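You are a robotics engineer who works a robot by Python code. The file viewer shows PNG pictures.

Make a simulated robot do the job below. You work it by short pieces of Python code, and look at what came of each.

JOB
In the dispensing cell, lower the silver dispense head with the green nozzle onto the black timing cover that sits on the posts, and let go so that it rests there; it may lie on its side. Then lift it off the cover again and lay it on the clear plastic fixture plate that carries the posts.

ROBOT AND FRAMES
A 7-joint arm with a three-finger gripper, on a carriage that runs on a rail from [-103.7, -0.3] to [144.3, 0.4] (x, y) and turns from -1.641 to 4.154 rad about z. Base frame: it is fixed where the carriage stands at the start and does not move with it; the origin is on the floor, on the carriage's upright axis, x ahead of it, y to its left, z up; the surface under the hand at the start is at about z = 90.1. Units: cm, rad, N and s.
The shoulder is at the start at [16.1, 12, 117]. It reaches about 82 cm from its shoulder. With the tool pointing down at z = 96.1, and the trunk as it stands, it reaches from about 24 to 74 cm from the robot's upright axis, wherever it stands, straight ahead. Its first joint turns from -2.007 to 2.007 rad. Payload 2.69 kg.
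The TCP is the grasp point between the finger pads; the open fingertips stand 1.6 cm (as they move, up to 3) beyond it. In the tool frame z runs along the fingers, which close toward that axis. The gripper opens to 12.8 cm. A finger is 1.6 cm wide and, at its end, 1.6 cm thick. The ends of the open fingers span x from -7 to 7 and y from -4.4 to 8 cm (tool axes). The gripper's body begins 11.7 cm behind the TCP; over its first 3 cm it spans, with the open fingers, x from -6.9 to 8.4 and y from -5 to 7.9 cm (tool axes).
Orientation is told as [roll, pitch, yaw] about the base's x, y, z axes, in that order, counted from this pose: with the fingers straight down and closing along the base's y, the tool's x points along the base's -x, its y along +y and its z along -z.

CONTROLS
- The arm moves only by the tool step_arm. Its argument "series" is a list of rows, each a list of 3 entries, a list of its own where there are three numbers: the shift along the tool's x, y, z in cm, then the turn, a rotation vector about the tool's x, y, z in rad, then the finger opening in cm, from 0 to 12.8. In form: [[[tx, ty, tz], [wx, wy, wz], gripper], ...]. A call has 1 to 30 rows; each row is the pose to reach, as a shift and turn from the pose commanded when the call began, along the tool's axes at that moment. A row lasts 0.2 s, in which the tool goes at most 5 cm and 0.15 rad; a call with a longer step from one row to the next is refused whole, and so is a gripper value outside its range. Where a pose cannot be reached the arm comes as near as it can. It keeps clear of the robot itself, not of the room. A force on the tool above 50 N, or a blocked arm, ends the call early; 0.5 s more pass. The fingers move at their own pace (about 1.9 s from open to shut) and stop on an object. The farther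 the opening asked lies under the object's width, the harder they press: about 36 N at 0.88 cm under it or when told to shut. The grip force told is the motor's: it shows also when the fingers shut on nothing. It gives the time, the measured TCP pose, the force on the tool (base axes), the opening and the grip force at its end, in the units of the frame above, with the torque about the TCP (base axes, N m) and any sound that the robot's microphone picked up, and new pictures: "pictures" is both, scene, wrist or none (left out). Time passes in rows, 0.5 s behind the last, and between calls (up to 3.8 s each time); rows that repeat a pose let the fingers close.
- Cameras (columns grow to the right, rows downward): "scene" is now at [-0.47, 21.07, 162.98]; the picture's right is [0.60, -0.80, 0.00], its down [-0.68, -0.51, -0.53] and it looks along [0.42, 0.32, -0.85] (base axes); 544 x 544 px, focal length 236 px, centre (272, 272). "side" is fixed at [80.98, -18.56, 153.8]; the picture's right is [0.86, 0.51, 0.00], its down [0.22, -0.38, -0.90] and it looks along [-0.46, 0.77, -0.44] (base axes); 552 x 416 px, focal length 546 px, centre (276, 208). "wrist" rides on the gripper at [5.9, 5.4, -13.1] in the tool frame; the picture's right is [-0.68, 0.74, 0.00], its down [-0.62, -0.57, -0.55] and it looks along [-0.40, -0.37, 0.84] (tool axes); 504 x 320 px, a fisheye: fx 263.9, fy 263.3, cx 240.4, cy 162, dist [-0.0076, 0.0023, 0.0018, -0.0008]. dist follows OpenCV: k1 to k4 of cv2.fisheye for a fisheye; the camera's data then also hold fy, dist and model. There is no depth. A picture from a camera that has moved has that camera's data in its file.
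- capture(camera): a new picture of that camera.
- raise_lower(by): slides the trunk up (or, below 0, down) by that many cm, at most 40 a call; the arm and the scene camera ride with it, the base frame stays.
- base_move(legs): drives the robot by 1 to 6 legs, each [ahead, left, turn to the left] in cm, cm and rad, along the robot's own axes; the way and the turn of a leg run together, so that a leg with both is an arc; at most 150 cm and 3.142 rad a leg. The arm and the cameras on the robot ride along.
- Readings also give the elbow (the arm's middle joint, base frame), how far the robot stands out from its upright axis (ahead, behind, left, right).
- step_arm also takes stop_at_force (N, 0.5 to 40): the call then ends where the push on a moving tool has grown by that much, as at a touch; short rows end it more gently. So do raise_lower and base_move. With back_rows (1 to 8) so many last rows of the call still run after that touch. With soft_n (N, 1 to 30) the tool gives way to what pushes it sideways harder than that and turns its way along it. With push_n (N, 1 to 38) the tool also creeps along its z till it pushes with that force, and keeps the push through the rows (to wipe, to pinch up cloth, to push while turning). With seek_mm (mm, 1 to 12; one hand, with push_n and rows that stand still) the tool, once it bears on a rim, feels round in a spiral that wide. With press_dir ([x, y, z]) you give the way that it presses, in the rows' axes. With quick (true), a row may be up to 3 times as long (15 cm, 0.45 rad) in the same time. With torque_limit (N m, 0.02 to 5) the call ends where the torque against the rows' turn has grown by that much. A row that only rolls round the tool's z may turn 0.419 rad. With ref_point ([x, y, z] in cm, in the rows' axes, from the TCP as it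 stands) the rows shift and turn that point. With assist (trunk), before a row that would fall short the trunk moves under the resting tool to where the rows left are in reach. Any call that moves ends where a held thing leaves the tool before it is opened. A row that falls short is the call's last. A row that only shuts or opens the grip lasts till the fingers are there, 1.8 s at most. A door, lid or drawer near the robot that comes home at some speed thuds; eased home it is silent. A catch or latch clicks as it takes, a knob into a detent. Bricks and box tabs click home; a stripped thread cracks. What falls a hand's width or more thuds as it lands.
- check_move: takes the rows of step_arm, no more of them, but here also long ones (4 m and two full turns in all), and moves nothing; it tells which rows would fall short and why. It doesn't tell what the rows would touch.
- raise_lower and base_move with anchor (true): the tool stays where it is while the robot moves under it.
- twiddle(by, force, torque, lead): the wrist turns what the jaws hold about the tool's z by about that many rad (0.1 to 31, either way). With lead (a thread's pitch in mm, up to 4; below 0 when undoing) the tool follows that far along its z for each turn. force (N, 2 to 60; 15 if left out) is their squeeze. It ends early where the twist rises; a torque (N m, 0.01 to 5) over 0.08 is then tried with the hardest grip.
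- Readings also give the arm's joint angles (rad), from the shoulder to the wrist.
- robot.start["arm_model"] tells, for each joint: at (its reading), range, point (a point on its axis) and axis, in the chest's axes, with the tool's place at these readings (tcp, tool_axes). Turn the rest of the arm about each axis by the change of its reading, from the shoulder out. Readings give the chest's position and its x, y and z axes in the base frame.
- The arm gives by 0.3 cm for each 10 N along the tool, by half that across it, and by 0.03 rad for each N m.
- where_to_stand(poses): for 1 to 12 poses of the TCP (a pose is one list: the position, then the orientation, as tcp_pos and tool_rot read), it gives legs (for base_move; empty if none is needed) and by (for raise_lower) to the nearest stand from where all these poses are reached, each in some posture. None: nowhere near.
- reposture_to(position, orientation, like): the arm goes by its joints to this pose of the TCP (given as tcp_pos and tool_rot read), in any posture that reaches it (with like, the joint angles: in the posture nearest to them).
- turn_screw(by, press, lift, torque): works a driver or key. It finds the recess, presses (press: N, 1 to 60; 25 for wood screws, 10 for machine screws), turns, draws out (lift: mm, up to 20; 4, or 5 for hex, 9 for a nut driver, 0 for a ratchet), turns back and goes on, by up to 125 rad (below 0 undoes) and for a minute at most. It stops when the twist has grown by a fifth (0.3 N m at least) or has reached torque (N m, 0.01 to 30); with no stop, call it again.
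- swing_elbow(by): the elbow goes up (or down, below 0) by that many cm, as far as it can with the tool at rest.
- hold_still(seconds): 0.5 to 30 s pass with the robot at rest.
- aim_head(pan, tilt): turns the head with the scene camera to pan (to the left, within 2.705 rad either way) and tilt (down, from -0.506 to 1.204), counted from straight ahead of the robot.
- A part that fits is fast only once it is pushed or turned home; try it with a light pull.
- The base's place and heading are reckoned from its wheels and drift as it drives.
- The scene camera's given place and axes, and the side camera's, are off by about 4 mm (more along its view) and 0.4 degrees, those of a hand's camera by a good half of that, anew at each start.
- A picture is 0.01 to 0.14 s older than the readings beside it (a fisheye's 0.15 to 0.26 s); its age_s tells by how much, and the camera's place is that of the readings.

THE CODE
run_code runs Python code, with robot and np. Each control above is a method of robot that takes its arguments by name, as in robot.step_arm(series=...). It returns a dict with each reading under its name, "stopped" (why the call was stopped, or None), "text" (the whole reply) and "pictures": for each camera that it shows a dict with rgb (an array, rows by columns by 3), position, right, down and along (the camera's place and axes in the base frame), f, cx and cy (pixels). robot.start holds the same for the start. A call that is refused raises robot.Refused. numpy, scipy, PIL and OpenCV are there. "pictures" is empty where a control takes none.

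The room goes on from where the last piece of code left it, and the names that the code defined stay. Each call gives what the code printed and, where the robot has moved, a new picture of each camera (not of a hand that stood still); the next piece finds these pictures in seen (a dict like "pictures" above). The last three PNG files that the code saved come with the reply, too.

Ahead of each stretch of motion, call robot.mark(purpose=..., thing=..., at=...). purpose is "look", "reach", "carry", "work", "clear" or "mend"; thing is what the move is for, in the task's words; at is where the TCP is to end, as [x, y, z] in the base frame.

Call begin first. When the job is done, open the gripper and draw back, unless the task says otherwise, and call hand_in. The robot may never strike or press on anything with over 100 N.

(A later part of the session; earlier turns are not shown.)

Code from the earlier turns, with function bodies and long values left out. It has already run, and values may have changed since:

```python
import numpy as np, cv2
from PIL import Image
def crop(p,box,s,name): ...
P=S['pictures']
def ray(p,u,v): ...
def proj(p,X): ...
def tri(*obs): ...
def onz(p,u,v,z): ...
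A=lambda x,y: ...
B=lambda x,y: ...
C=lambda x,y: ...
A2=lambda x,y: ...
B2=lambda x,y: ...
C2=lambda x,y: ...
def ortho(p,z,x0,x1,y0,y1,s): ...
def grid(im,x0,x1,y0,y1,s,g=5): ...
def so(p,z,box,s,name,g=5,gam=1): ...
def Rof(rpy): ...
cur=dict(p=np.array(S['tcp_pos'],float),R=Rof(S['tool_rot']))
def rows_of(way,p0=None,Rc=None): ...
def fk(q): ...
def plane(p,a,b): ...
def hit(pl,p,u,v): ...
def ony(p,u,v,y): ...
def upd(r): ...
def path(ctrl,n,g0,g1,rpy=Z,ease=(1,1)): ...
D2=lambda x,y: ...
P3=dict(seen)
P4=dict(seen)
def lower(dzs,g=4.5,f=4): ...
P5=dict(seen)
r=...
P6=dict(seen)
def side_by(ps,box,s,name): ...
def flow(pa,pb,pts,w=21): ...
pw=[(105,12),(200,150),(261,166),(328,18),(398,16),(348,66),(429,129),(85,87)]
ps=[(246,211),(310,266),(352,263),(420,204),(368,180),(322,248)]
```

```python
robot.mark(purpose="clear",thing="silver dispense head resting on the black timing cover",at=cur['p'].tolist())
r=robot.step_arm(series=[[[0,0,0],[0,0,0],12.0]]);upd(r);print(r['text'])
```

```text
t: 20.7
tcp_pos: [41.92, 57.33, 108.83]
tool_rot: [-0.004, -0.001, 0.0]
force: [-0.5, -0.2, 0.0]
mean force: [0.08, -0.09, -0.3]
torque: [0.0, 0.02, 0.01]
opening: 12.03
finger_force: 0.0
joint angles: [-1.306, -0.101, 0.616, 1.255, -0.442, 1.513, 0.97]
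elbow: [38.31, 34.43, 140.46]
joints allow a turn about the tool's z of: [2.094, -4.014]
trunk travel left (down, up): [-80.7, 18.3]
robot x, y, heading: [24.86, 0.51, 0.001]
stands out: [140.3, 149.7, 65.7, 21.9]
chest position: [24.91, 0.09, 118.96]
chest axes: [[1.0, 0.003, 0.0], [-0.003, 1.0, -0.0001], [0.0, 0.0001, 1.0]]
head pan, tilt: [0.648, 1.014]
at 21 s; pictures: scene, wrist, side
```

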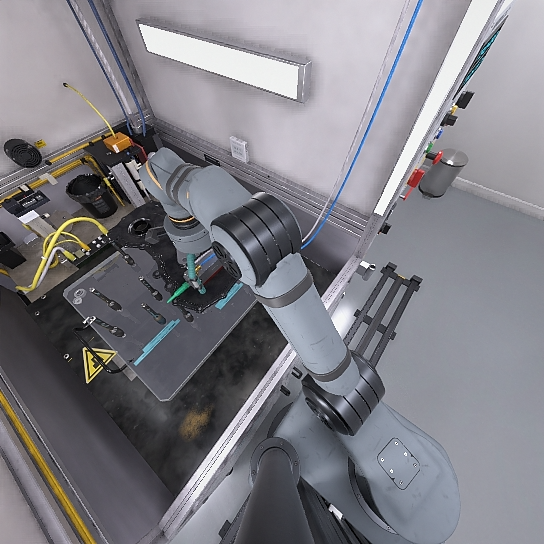

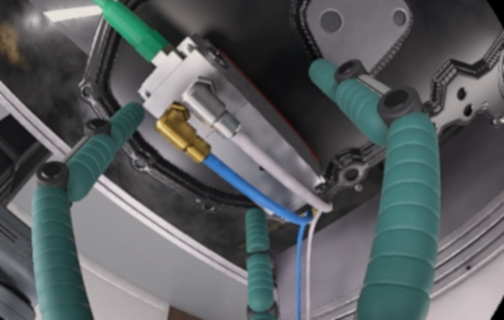

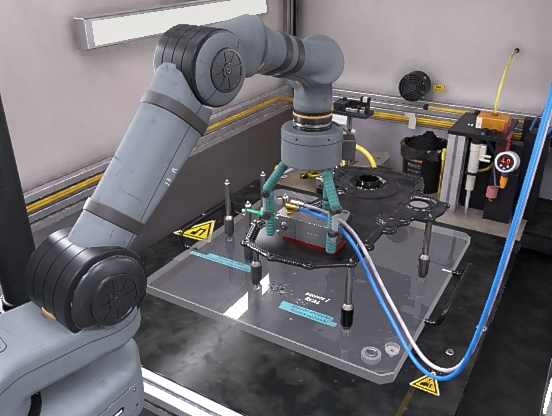

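```python
P7=dict(seen)
r=robot.hold_still(seconds=2.0);upd(r);print(r['force'],r.get('mean force'))
s8=robot.capture(camera='side')['pictures']['side']
fl=flow(P7['side'],s8,ps,11);print(fl)
side_by([P7['side'],s8],(230,170,380,280),5.5,'a.png')
if np.abs(fl).max()<1:
    robot.mark(purpose="reach",thing="silver dispense head on the black timing cover",at=cur['p'].tolist())
    r=robot.step_arm(series=[[[0,0,0],[0,0,0],4.5]]*2);upd(r);print(r['text'])
rows,W=path([[42,57.3,116.5],[40,42,116],[23.5,41.5,104],[23.5,50,100.5],[23.5,50,98]],24,4.5,4.5)
print(W.round(1),np.linalg.norm(np.diff(W,axis=0),axis=1).max())
print(robot.check_move(series=rows)['text'])
```

```text
[0.5, 0.6, -0.5] [-0.01, 0.04, 0.0]
[[0.009999999776482582, -0.0], [-0.009999999776482582, -0.0], [0.009999999776482582, 0.0], [0.0, 0.0], [0.0, -0.0], [0.3400000035762787, 0.1599999964237213]]
t: 24.4
tcp_pos: [42.05, 57.34, 108.68]
tool_rot: [-0.004, -0.001, 0.0]
force: [-0.6, 0.0, 0.1]
mean force: [0.19, -0.22, -0.03]
torque: [0.06, 0.03, -0.02]
opening: 5.8
finger_force: 36.2
joint angles: [-1.304, -0.101, 0.618, 1.253, -0.442, 1.513, 0.97]
elbow: [38.14, 34.61, 140.32]
joints allow a turn about the tool's z of: [2.094, -4.014]
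trunk travel left (down, up): [-80.7, 18.3]
robot x, y, heading: [24.86, 0.51, 0.001]
stands out: [140.3, 149.7, 65.2, 21.9]
chest position: [24.92, 0.07, 118.96]
chest axes: [[1.0, 0.003, 0.0], [-0.003, 1.0, 0.0001], [0.0, -0.0001, 1.0]]
head pan, tilt: [0.648, 1.014]
[[ 42.   57.3 108.9]
 [ 42.   57.3 109.5]
 [ 42.   57.2 110.5]
 [ 42.   56.9 111.8]
 [ 41.9  56.3 113.4]
 [ 41.7  55.  114.9]
 [ 41.4  52.9 115.9]
 [ 41.1  50.4 116.3]
 [ 40.6  47.7 116.1]
 [ 39.4  45.2 115.4]
 [ 37.5  43.3 114.1]
 [ 35.1  42.2 112.4]
 [ 32.7  41.8 110.7]
 [ 30.2  41.7 108.9]
 [ 28.   41.9 107.1]
 [ 25.9  42.5 105.4]
 [ 24.3  43.6 103.7]
 [ 23.5  45.3 102.5]
 [ 23.5  47.1 101.6]
 [ 23.5  48.5 100.7]
 [ 23.5  49.5  99.7]
 [ 23.5  49.9  98.8]
 [ 23.5  50.   98.2]
 [ 23.5  50.   98. ]] 3.0603688217915552
every row is in reach
at 24 s; pictures: scene, wrist, side, a.png
```

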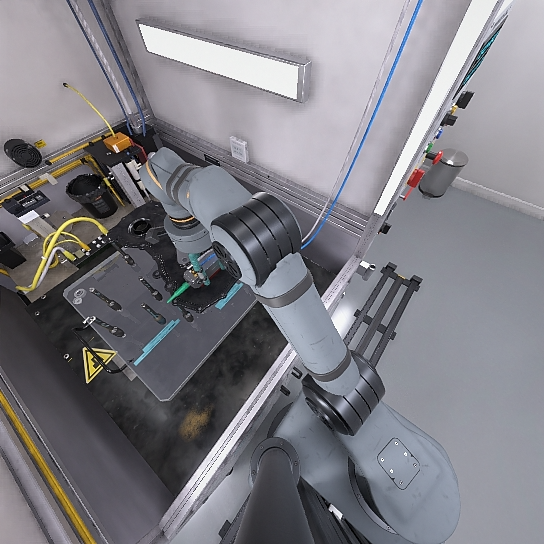

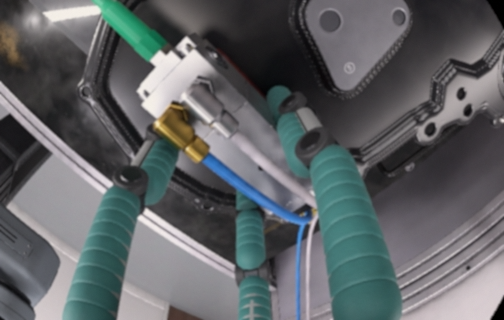

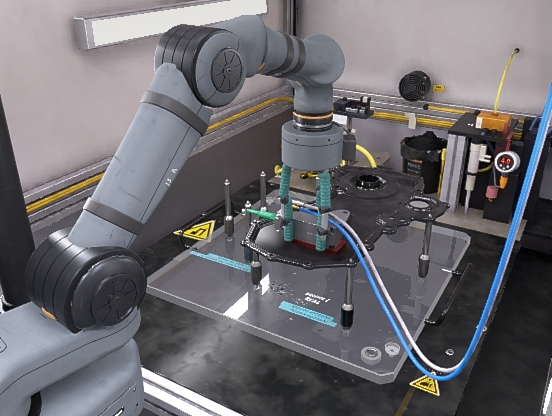

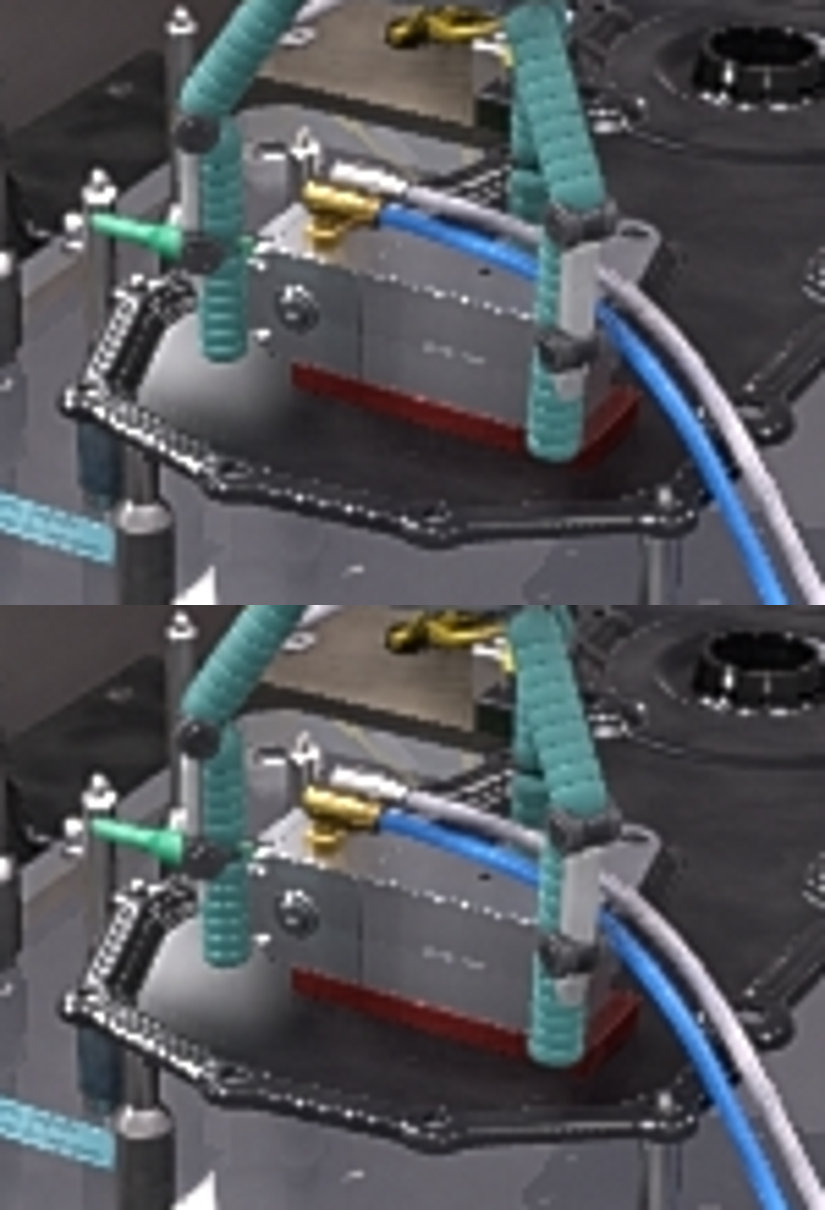

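```python
robot.mark(purpose="carry",thing="silver dispense head onto the clear plastic fixture plate",at=[23.5,50,96.0])
r=robot.step_arm(series=rows);upd(r);print(r['text'])
```

```text
t: 26.8
tcp_pos: [40.35, 47.3, 116.09]
tool_rot: [-0.002, -0.001, 0.0]
force: [-0.8, 0.2, 0.0]
torque: [-0.04, 0.02, -0.02]
opening: 4.51
finger_force: 0.1
joint angles: [-1.271, -0.15, 0.199, 1.62, -0.468, 1.58, 0.958]
elbow: [37.01, 24.2, 146.43]
joints allow a turn about the tool's z of: [2.269, -4.014]
trunk travel left (down, up): [-80.7, 18.3]
robot x, y, heading: [24.86, 0.51, 0.001]
stands out: [140.3, 149.7, 55.2, 21.9]
chest position: [25.07, 0.18, 118.86]
chest axes: [[1.0, 0.003, -0.0001], [-0.003, 1.0, -0.0008], [0.0001, 0.0008, 1.0]]
head pan, tilt: [0.648, 1.014]
stopped in row 10: the held thing left the tool; the commanded pose is now the measured one
at 27 s; pictures: scene, wrist, side
```

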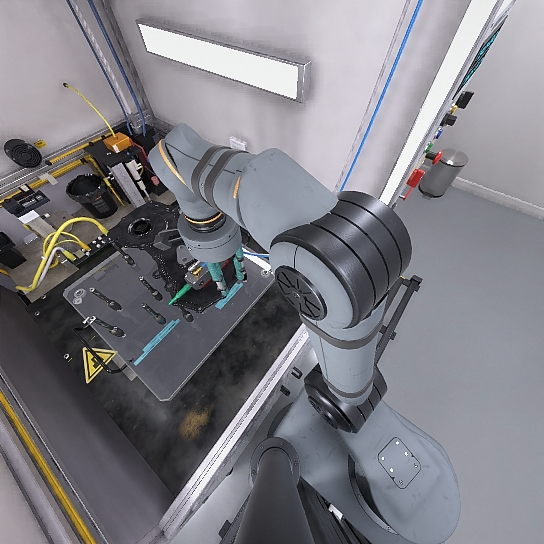

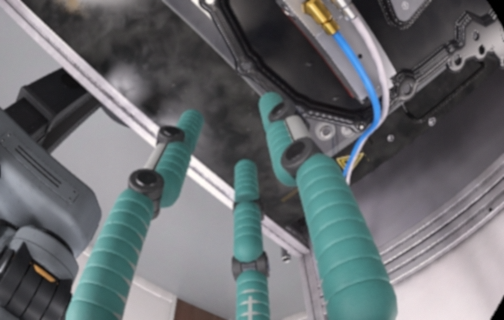

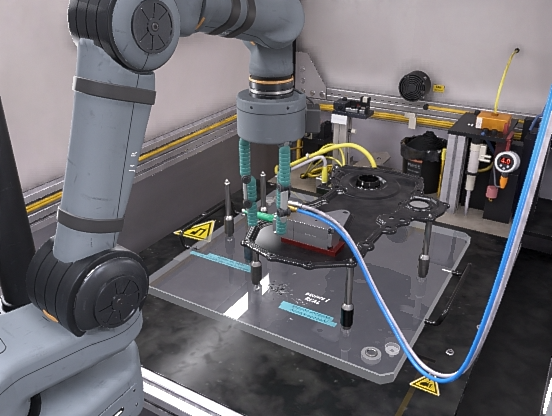

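```python
P9=dict(seen)
side_by([s8,P9['side']],(230,170,400,290),5.5,'a.png')
print(flow(s8,P9['side'],ps+[(335,250),(296,207)],11));print(flow(P['side'],P9['side'],ps[1:5],11))
so(P9['wrist'],109.8,(27,60,45,68),32,'b.png',g=2)
side_by([P7['scene'],P9['scene']],(150,240,270,320),8,'c.png')
```

```text
[[-3.440000057220459, 4.940000057220459], [-0.11999999731779099, 0.009999999776482582], [-0.029999999329447746, 0.009999999776482582], [0.029999999329447746, 0.019999999552965164], [0.019999999552965164, 0.009999999776482582], [21.700000762939453, -5.179999828338623], [-1.9900000095367432, -6.599999904632568], [-11.84000015258789, -1.0700000524520874]]
[[-0.5, 0.019999999552965164], [0.09000000357627869, 0.10000000149011612], [0.019999999552965164, 0.019999999552965164], [0.0, 0.029999999329447746]]
at 27 s; pictures: a.png, b.png, c.png
```

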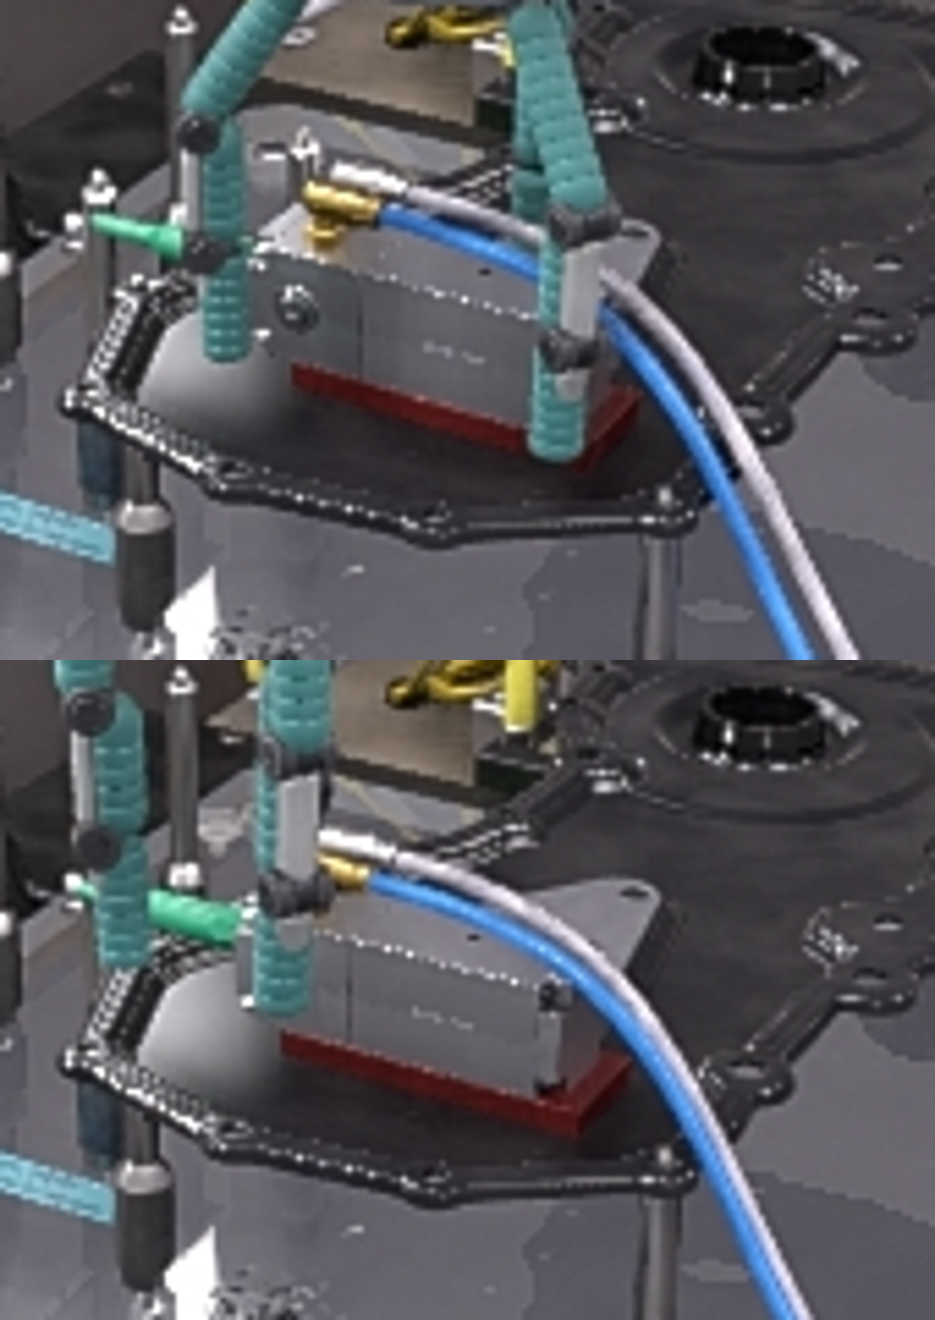

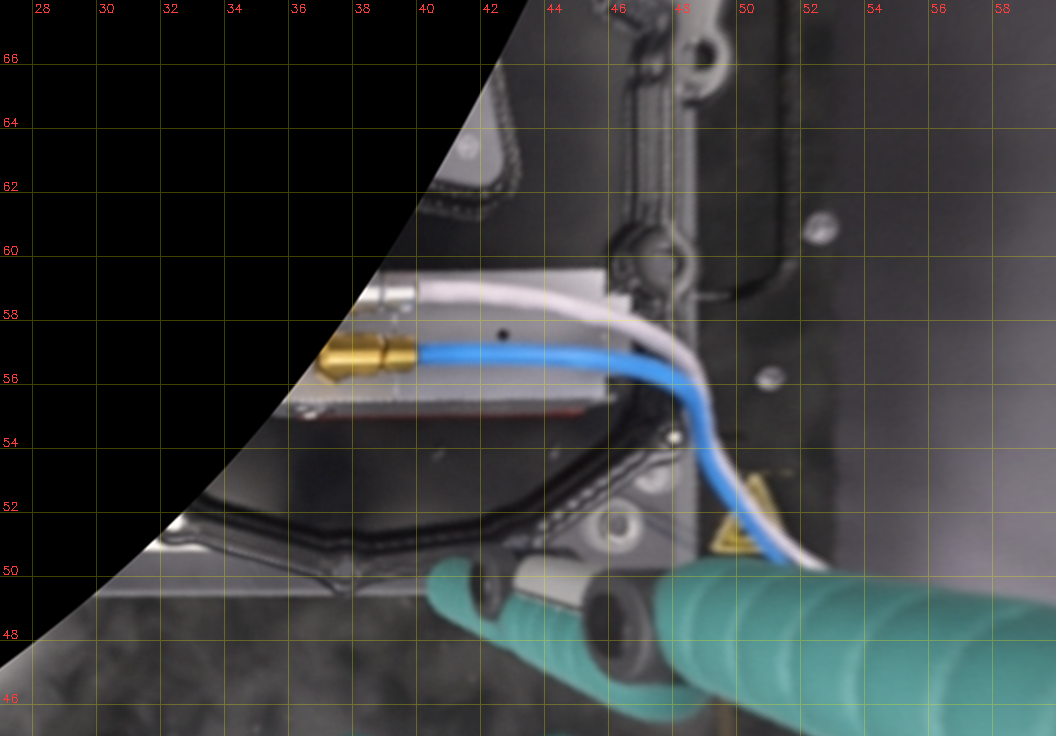

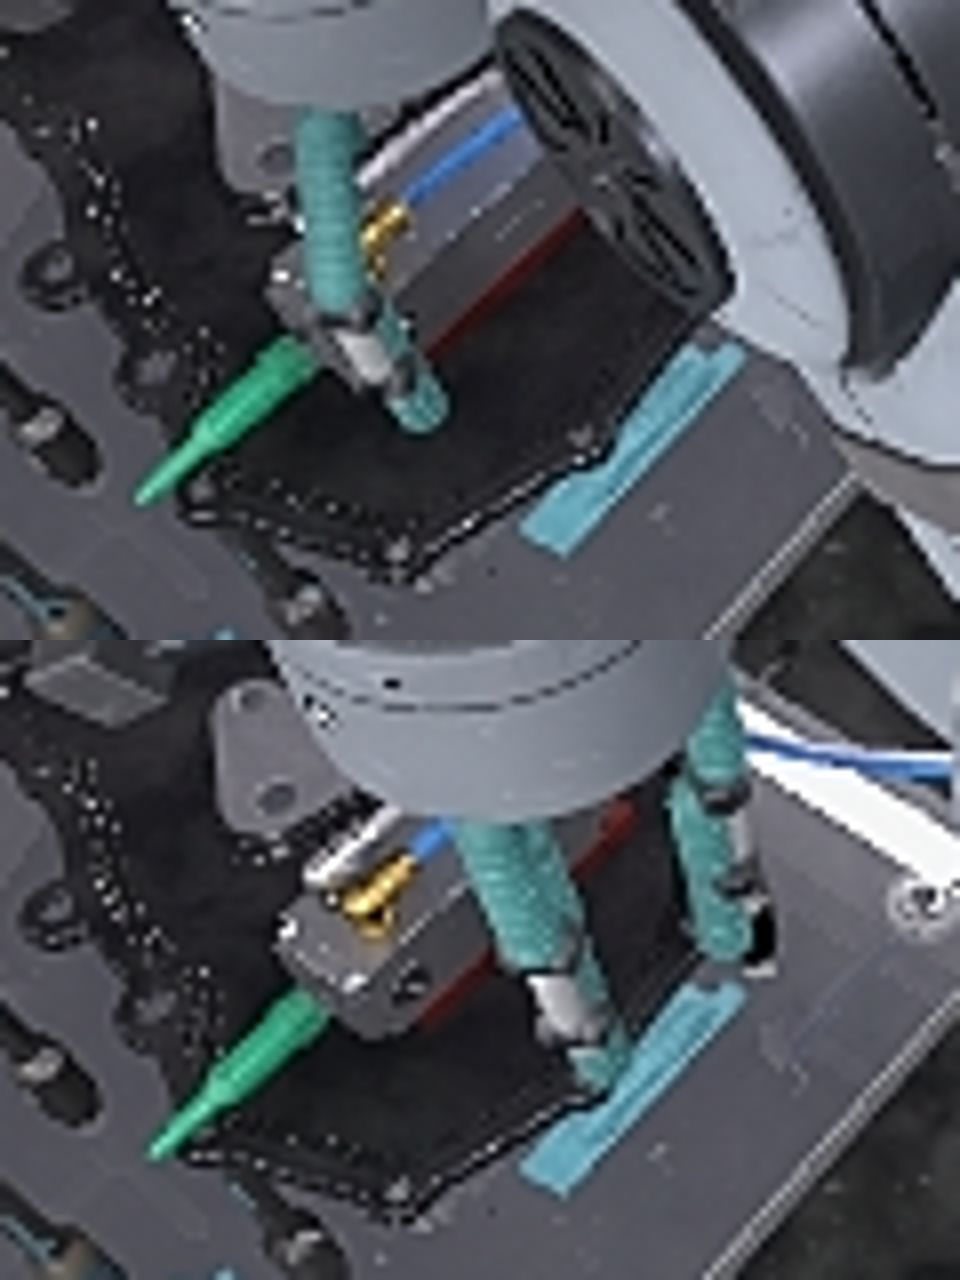

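```python
robot.mark(purpose="mend",thing="silver dispense head that slipped back onto the timing cover",at=[41.75,56.6,108.6])
Y=[0,0,0.017]
rows,W=path([[41.75,56.6,117],[41.75,56.6,113],[41.75,56.6,108.6]],12,11,11,rpy=Y)
print(W.round(1))
r=robot.step_arm(series=rows);upd(r);print(r['text'])
w=robot.capture(camera='wrist')['pictures']['wrist']
so(w,109.8,(27,57,47,67),36,'a.png',g=2)
```

```text
[[ 40.4  47.6 116.1]
 [ 40.5  48.4 116.2]
 [ 40.7  49.7 116.3]
 [ 41.   51.3 116.4]
 [ 41.3  53.3 116.4]
 [ 41.6  55.4 116.1]
 [ 41.7  56.6 114.7]
 [ 41.8  56.6 112.7]
 [ 41.8  56.6 111. ]
 [ 41.8  56.6 109.7]
 [ 41.8  56.6 108.9]
 [ 41.8  56.6 108.6]]
t: 30.1
tcp_pos: [41.8, 56.54, 108.51]
tool_rot: [0.001, 0.009, 0.015]
force: [-0.8, -0.2, 0.0]
torque: [0.0, 0.02, -0.03]
opening: 11.02
finger_force: 0.1
joint angles: [-1.272, -0.141, 0.586, 1.323, -0.415, 1.463, 0.979]
elbow: [38.43, 33.48, 140.73]
joints allow a turn about the tool's z of: [2.094, -4.014]
trunk travel left (down, up): [-80.7, 18.3]
robot x, y, heading: [24.86, 0.51, 0.001]
stands out: [140.3, 149.7, 64.4, 21.9]
chest position: [24.9, 0.03, 118.99]
chest axes: [[1.0, 0.003, 0.0], [-0.003, 1.0, 0.0001], [0.0, -0.0001, 1.0]]
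head pan, tilt: [0.648, 1.014]
at 30 s; pictures: scene, wrist, side, a.png
```

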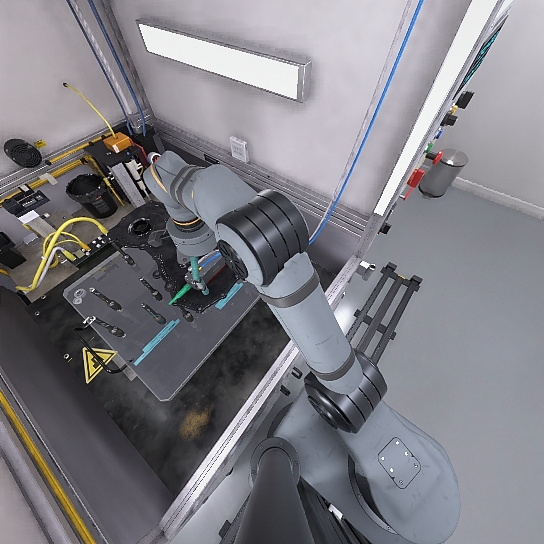

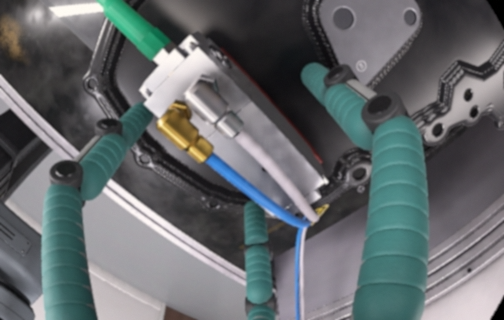

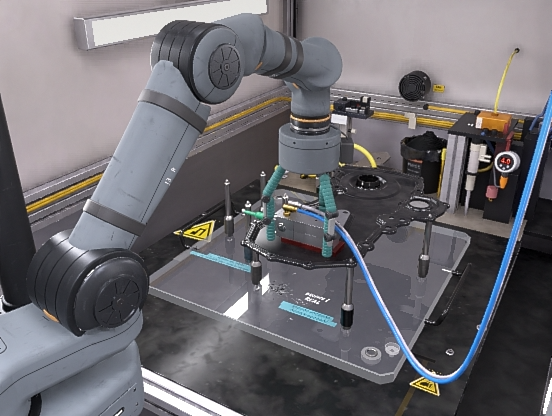

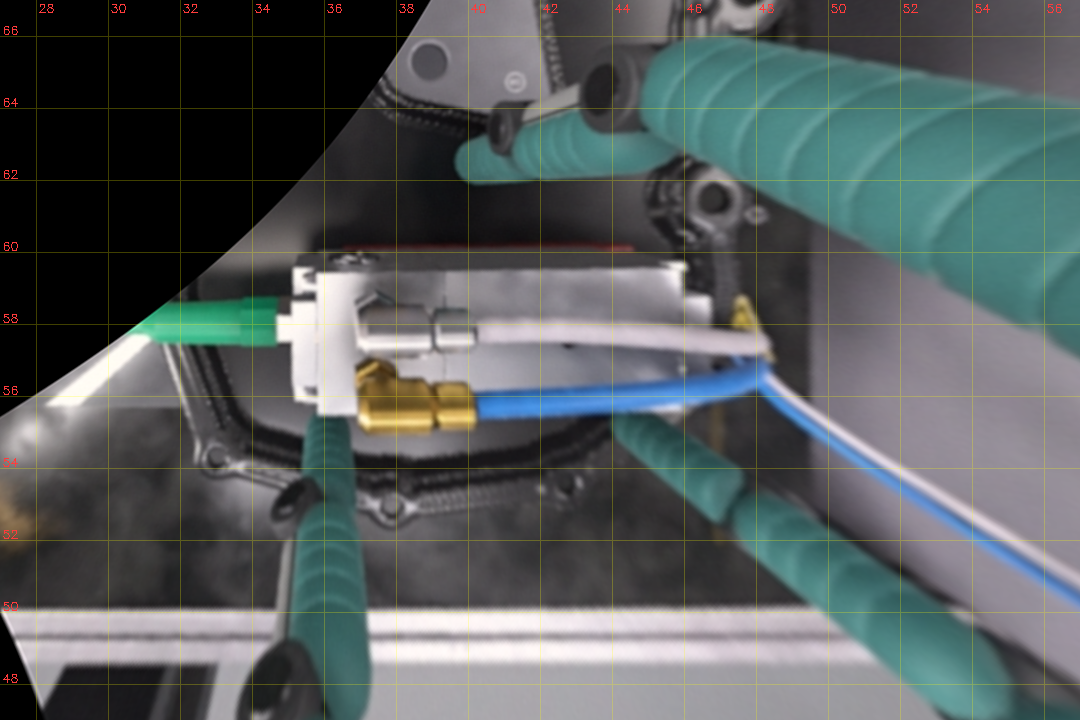

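```python
G=0.0
r=robot.step_arm(series=[[[0,0,0],[0,0,0],G]]*2,pictures='wrist');upd(r);print(r['tcp_pos'],r['force'],r['opening'],r['finger_force'])
wa=robot.capture(camera='wrist')['pictures']['wrist']
if 5.4<r['opening']<6.3:
    r=robot.step_arm(series=[[[0,0,-d],[0,0,0],G] for d in (.25,.65,1.1,1.5)]);upd(r);print(r['text'])
    wb=robot.capture(camera='wrist')['pictures']['wrist']
    print(flow(wa,wb,[(200,150),(178,115),(230,125),(195,85)],15))
    side_by([wa,wb],(60,0,420,230),2.6,'b.png')
```

```text
[41.8, 56.51, 108.6] [-1.4, 2.4, 2.7] 5.84 34.8
t: 33.0
tcp_pos: [41.96, 56.53, 110.09]
tool_rot: [-0.002, 0.003, 0.013]
force: [0.5, -0.2, -7.4]
torque: [-0.08, -0.07, -0.02]
opening: 5.84
finger_force: 34.0
joint angles: [-1.272, -0.143, 0.572, 1.281, -0.445, 1.532, 0.955]
elbow: [38.44, 33.62, 140.96]
joints allow a turn about the tool's z of: [2.269, -4.014]
trunk travel left (down, up): [-80.7, 18.3]
robot x, y, heading: [24.86, 0.51, 0.001]
stands out: [140.3, 149.7, 64.2, 21.8]
chest position: [25.05, 0.1, 118.94]
chest axes: [[1.0, 0.003, -0.0002], [-0.003, 1.0, -0.0005], [0.0002, 0.0005, 1.0]]
head pan, tilt: [0.648, 1.014]
[[0.14000000059604645, 0.25], [-0.9200000166893005, -0.23999999463558197], [0.09000000357627869, 0.4300000071525574], [-0.8500000238418579, -0.4300000071525574]]
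at 33 s; pictures: scene, wrist, side, b.png
```

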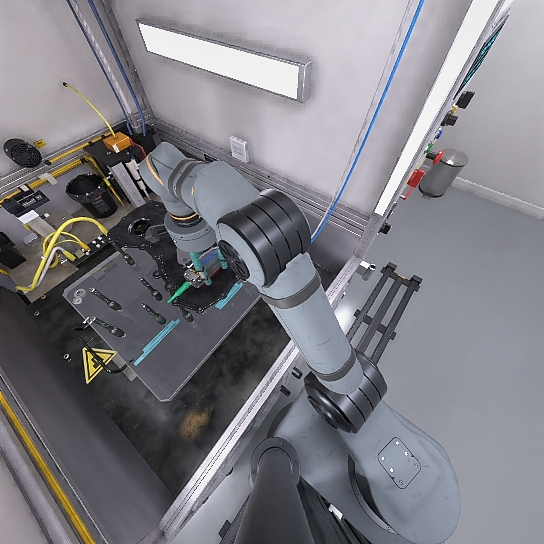

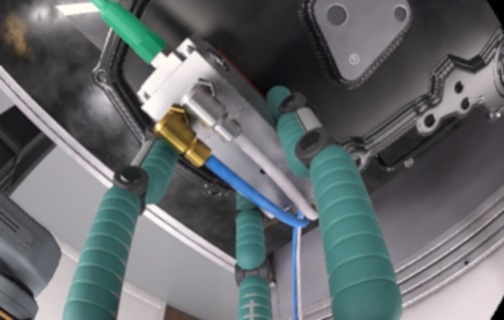

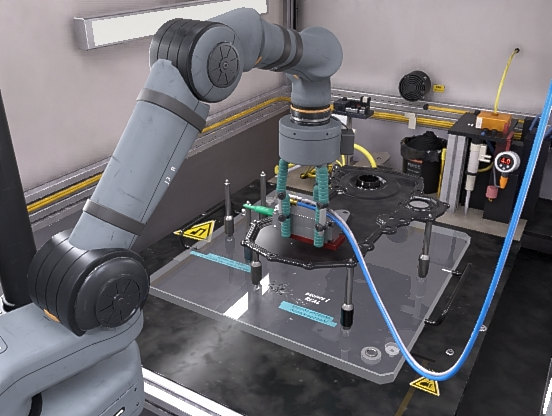

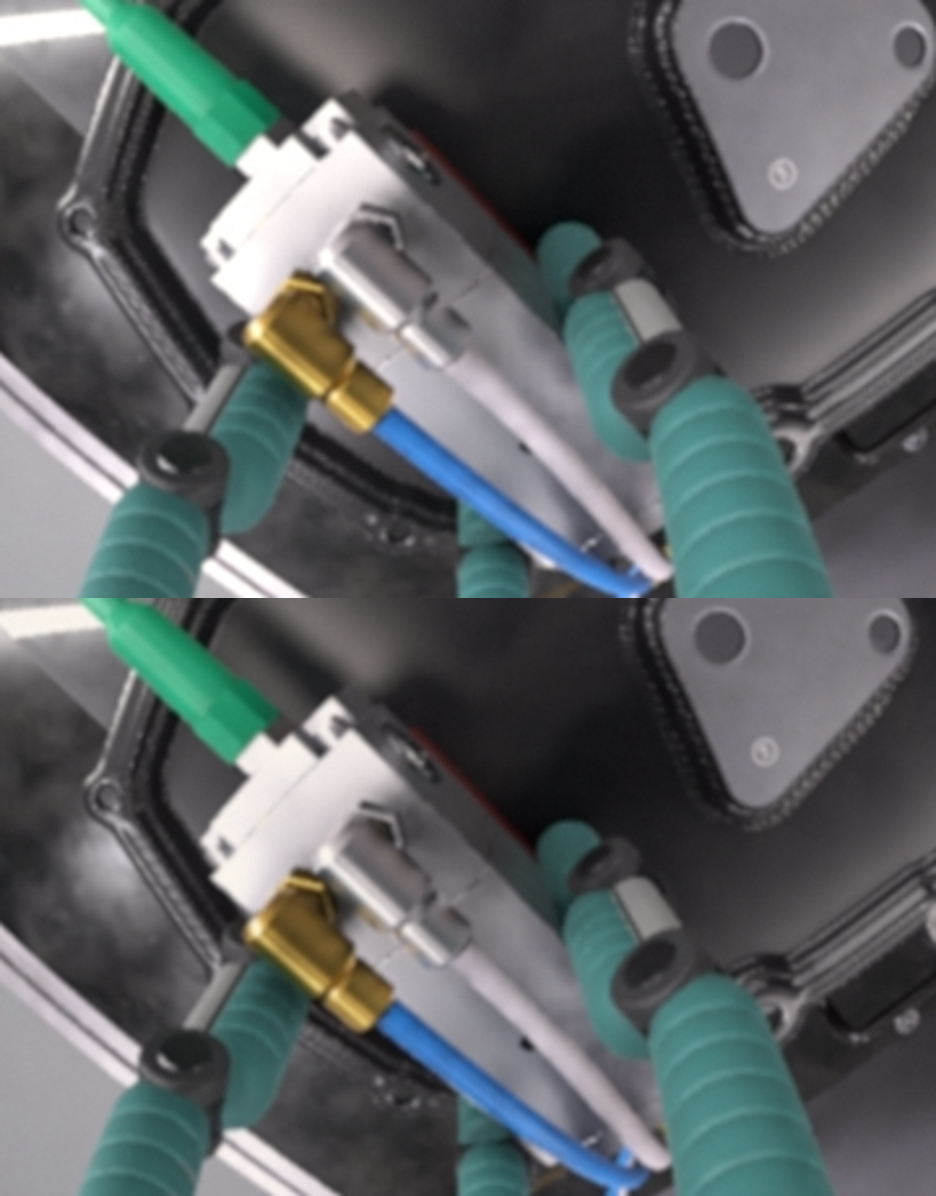

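```python
robot.mark(purpose="carry",thing="silver dispense head onto the clear plastic fixture plate",at=[23.5,50,95.8])
rows,W=path([[41.9,56.5,114.5],[40,41.5,114],[23.5,41.5,103.5],[23.5,50,100.5],[23.5,50,97.8]],30,G,G)
print(W.round(1),np.linalg.norm(np.diff(W,axis=0),axis=1).max())
c=robot.check_move(series=rows)['text'];print(c)
if c.startswith('every'):
    r=robot.step_arm(series=rows);upd(r);print(r['text'])
```

```text
[[ 42.   56.5 110.2]
 [ 42.   56.5 110.6]
 [ 41.9  56.4 111.1]
 [ 41.9  56.1 111.9]
 [ 41.8  55.5 112.7]
 [ 41.7  54.5 113.4]
 [ 41.5  53.2 113.9]
 [ 41.3  51.6 114.2]
 [ 41.1  49.9 114.3]
 [ 40.8  48.  114.2]
 [ 40.2  46.1 113.9]
 [ 39.2  44.4 113.3]
 [ 37.7  43.  112.5]
 [ 36.   42.1 111.4]
 [ 34.1  41.7 110.2]
 [ 32.2  41.5 109. ]
 [ 30.3  41.5 107.8]
 [ 28.5  41.7 106.6]
 [ 26.8  42.1 105.4]
 [ 25.3  42.7 104.2]
 [ 24.2  43.7 103.2]
 [ 23.6  45.1 102.3]
 [ 23.5  46.5 101.7]
 [ 23.5  47.8 101.1]
 [ 23.5  48.8 100.3]
 [ 23.5  49.5  99.6]
 [ 23.5  49.8  98.8]
 [ 23.5  50.   98.3]
 [ 23.5  50.   97.9]
 [ 23.5  50.   97.8]] 2.2530423843989746
every row is in reach
t: 39.4
tcp_pos: [23.37, 50.06, 97.84]
tool_rot: [0.001, -0.001, 0.004]
force: [0.0, 0.6, -6.5]
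torque: [-0.01, -0.08, 0.01]
opening: 5.84
finger_force: 34.7
joint angles: [-1.56, -0.232, 0.539, 1.925, -0.204, 0.784, 1.588]
elbow: [26.76, 32.85, 141.75]
joints allow a turn about the tool's z of: [1.396, -4.712]
trunk travel left (down, up): [-80.7, 18.3]
robot x, y, heading: [24.86, 0.51, 0.001]
stands out: [140.3, 149.7, 57.9, 21.9]
chest position: [25.02, 0.09, 118.94]
chest axes: [[1.0, 0.003, 0.0], [-0.003, 1.0, -0.0004], [0.0, 0.0004, 1.0]]
head pan, tilt: [0.648, 1.014]
at 39 s; pictures: scene, wrist, side
```

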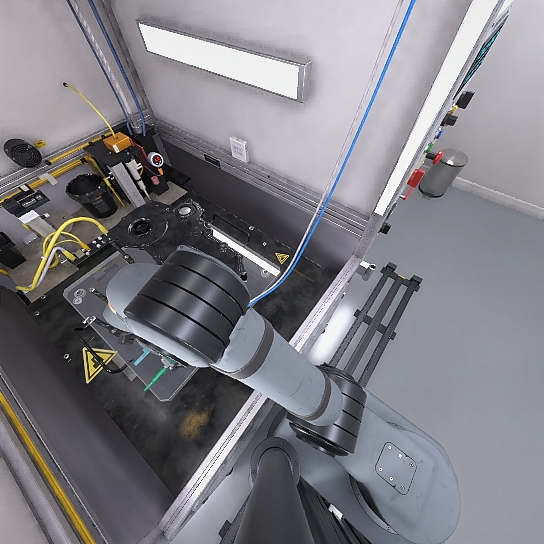

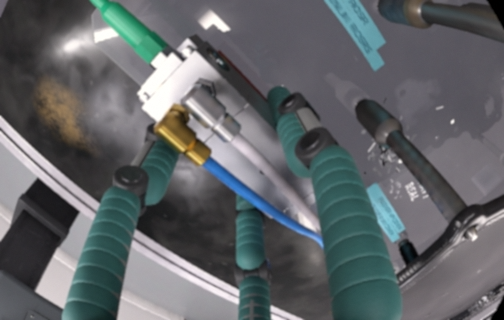

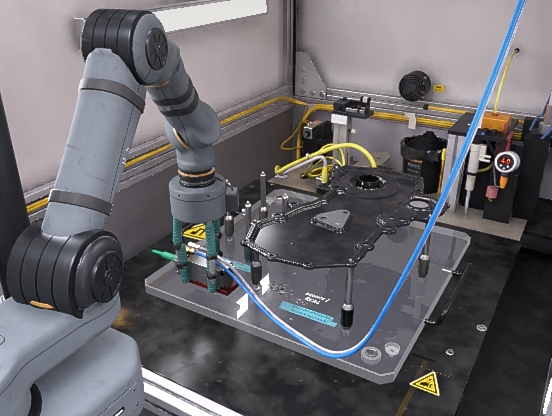

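```python
r=lower(np.r_[.4,.8,1.15,np.arange(1.4,3.9,.2)],g=G,f=6)
print(r['text'])
crop(robot.capture(camera='side')['pictures']['side'],(130,160,330,330),5.5,'a.png')
```

```text
t: 42.0
tcp_pos: [23.3, 50.13, 95.64]
tool_rot: [0.001, 0.001, 0.004]
force: [0.4, -0.4, -4.1]
torque: [-0.02, 0.03, 0.01]
opening: 5.84
finger_force: 34.3
joint angles: [-1.557, -0.236, 0.593, 1.943, -0.18, 0.7, 1.609]
elbow: [26.95, 34.05, 140.77]
joints allow a turn about the tool's z of: [1.396, -4.712]
trunk travel left (down, up): [-80.7, 18.3]
robot x, y, heading: [24.86, 0.51, 0.001]
stands out: [140.3, 149.7, 57.9, 21.9]
chest position: [25.02, 0.07, 118.94]
chest axes: [[1.0, 0.003, 0.0], [-0.003, 1.0, -0.0003], [0.0, 0.0003, 1.0]]
head pan, tilt: [0.648, 1.014]
stopped in row 11: the force on the tool changed by as much as was asked; the commanded pose now lies on the row's line, as far along as the tool got
at 42 s; pictures: scene, wrist, side, a.png
```

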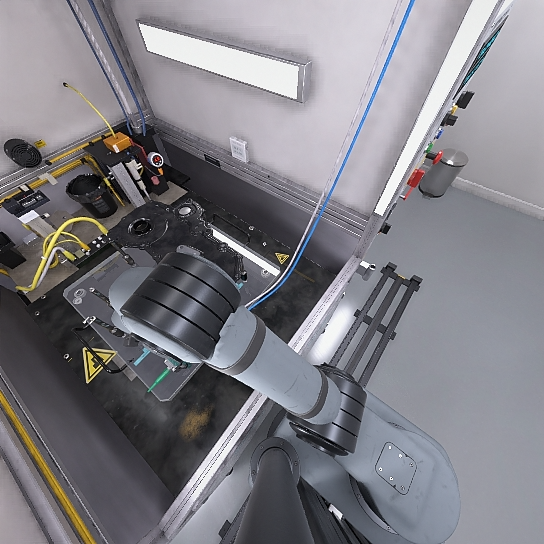

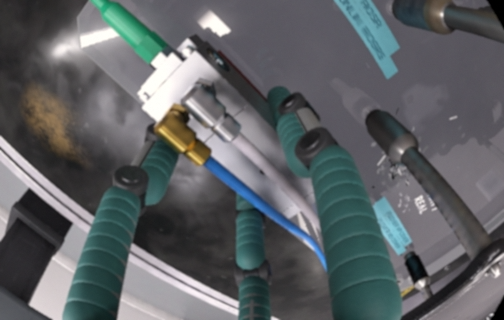

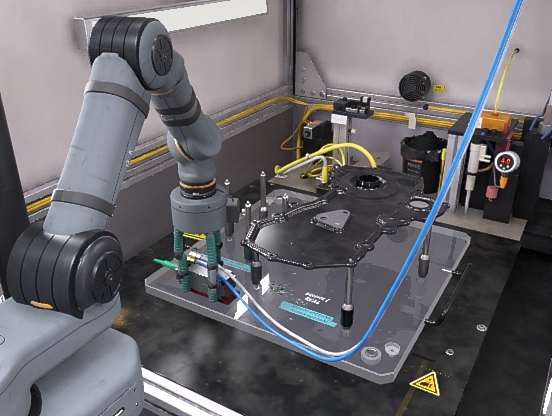

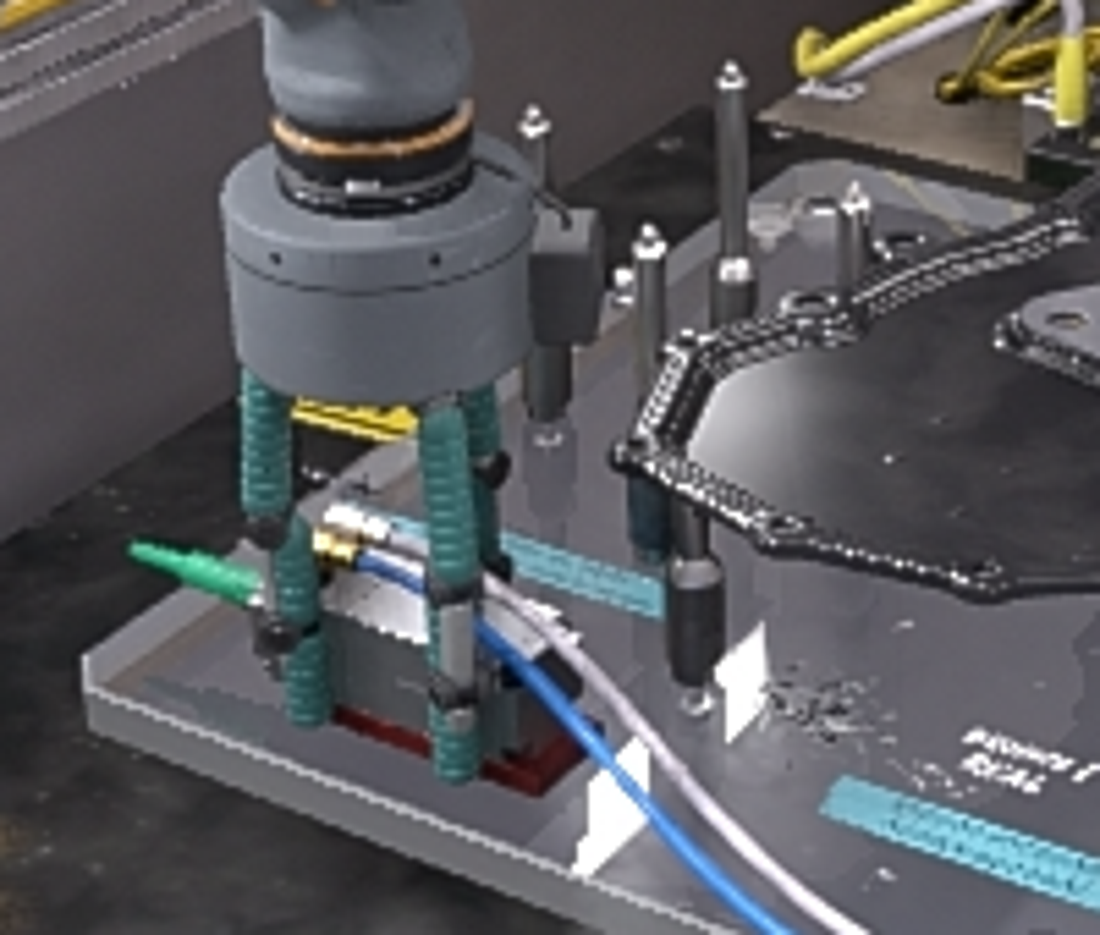

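```python
robot.mark(purpose="clear",thing="silver dispense head lying on the fixture plate",at=[23.4,46,115])
rows,W=path([[23.3,50.1,108],[23.4,46,115]],10,10.5,10.5,rpy=None)
rows=[[[0,0,0],[0,0,0],10.5]]+rows
print(W.round(1))
c=robot.check_move(series=rows)['text'];print(c)
if c.startswith('every'):
    r=robot.step_arm(series=rows);upd(r);print(r['text'])
```

```text
[[ 23.3  50.1  96.1]
 [ 23.3  50.1  97.6]
 [ 23.3  50.   99.8]
 [ 23.3  49.7 102.5]
 [ 23.3  49.3 105.6]
 [ 23.3  48.6 108.6]
 [ 23.4  47.8 111.3]
 [ 23.4  46.9 113.3]
 [ 23.4  46.2 114.6]
 [ 23.4  46.  115. ]]
every row is in reach
t: 45.3
tcp_pos: [23.36, 45.81, 114.81]
tool_rot: [0.009, -0.001, 0.005]
force: [0.4, 0.0, 0.3]
torque: [0.04, 0.03, 0.0]
opening: 10.47
finger_force: 0.0
joint angles: [-1.553, -0.276, 0.148, 1.747, -0.428, 1.47, 1.401]
elbow: [29.25, 23.19, 146.82]
joints allow a turn about the tool's z of: [1.745, -4.538]
trunk travel left (down, up): [-80.7, 18.3]
robot x, y, heading: [24.86, 0.51, 0.001]
stands out: [140.3, 149.7, 53.6, 21.8]
chest position: [24.87, 0.21, 119.07]
chest axes: [[1.0, 0.003, 0.0], [-0.003, 1.0, 0.0], [0.0, 0.0, 1.0]]
head pan, tilt: [0.648, 1.014]
at 45 s; pictures: scene, wrist, side
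```

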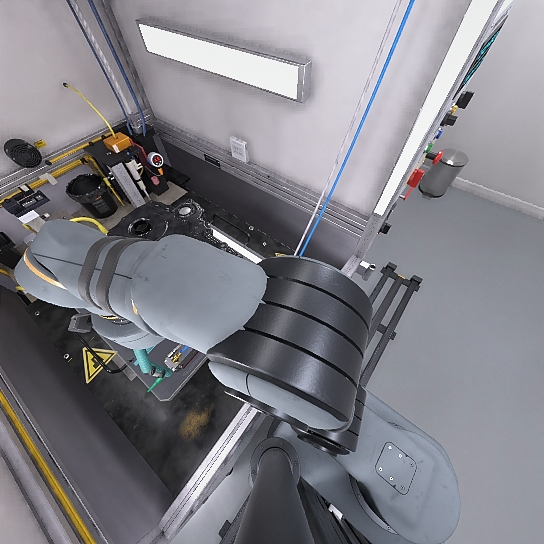

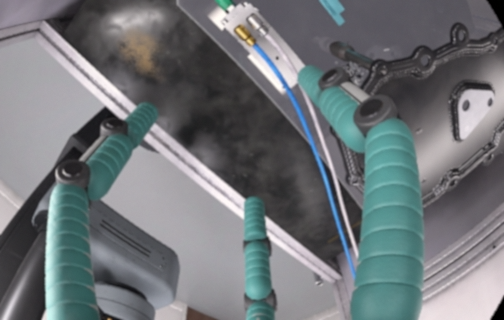

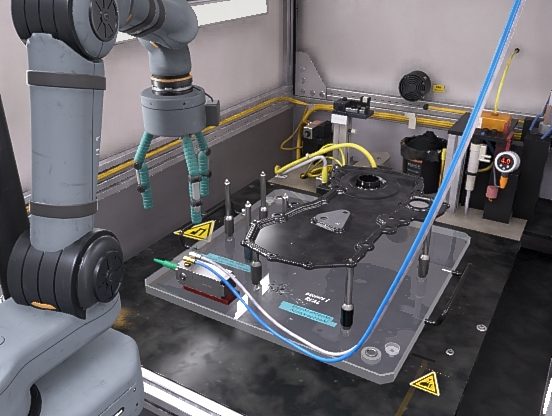

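```python
sf=robot.capture(camera='side')['pictures']['side']
print(flow(P['side'],sf,[(310,266),(352,263),(420,204),(368,180),(146,283),(371,352),(392,349)],11))
print(flow(seen['side'],sf,[(156,260),(190,259),(228,302)],11))
side_by([P['side'],sf],(120,140,500,416),2.6,'a.png')
```

```text
[[-0.18000000715255737, -0.009999999776482582], [-0.029999999329447746, 0.009999999776482582], [0.009999999776482582, 0.0], [0.0, 0.0], [0.009999999776482582, -0.0], [-0.009999999776482582, -0.009999999776482582], [0.0, -0.0]]
[[0.009999999776482582, 0.0], [0.0, -0.0], [0.0, -0.0]]
at 45 s; pictures: a.png
```

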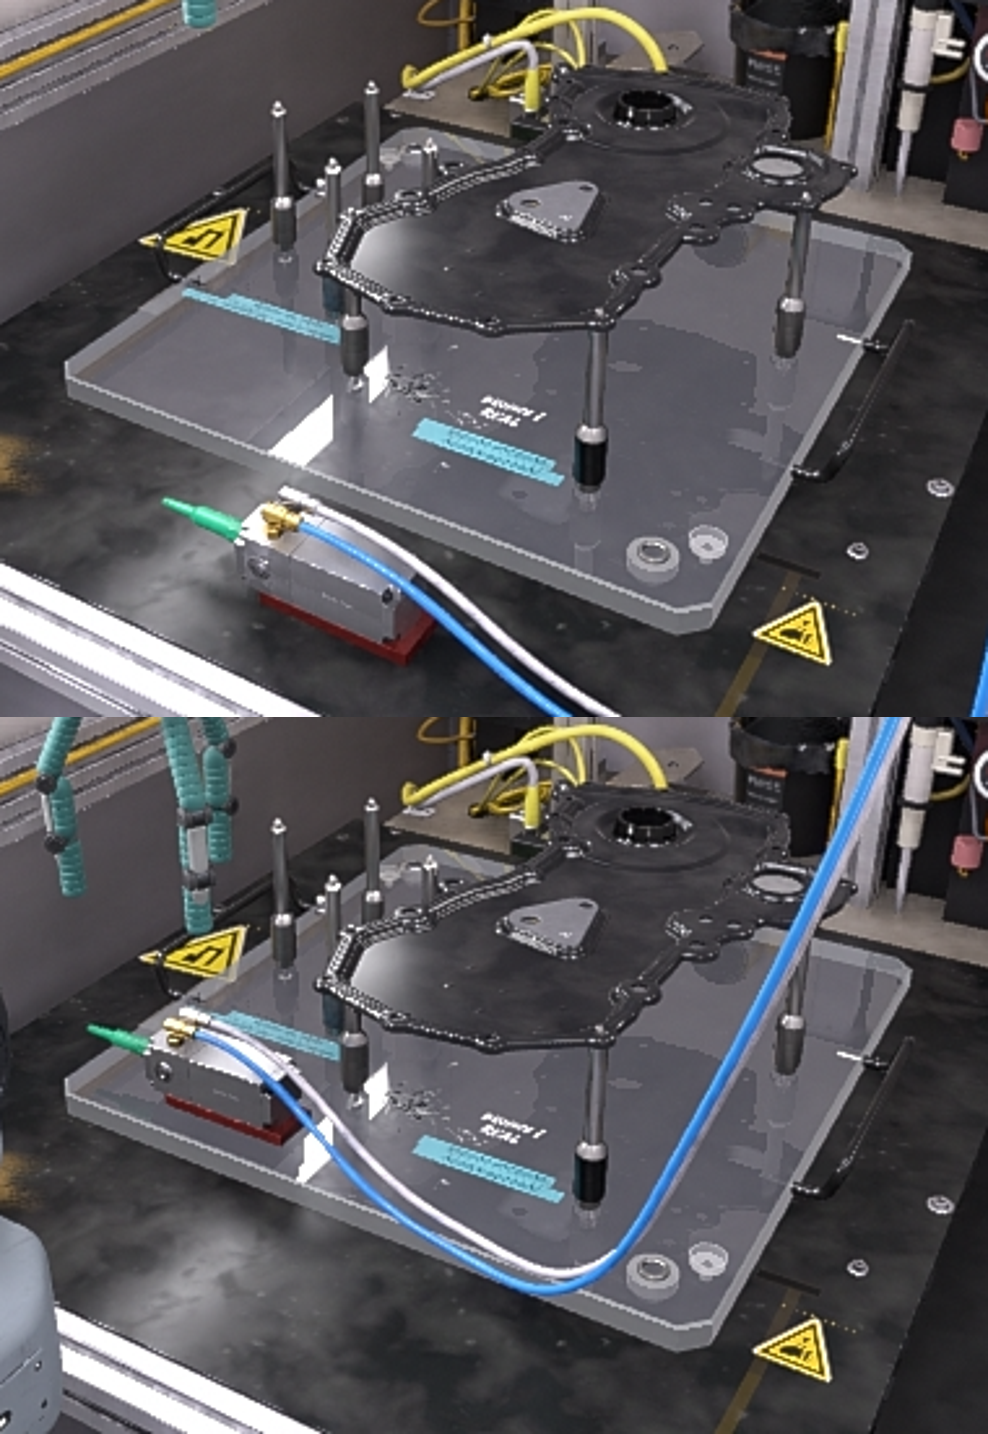

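Request:
hand_in()

```text
Handed in.
```

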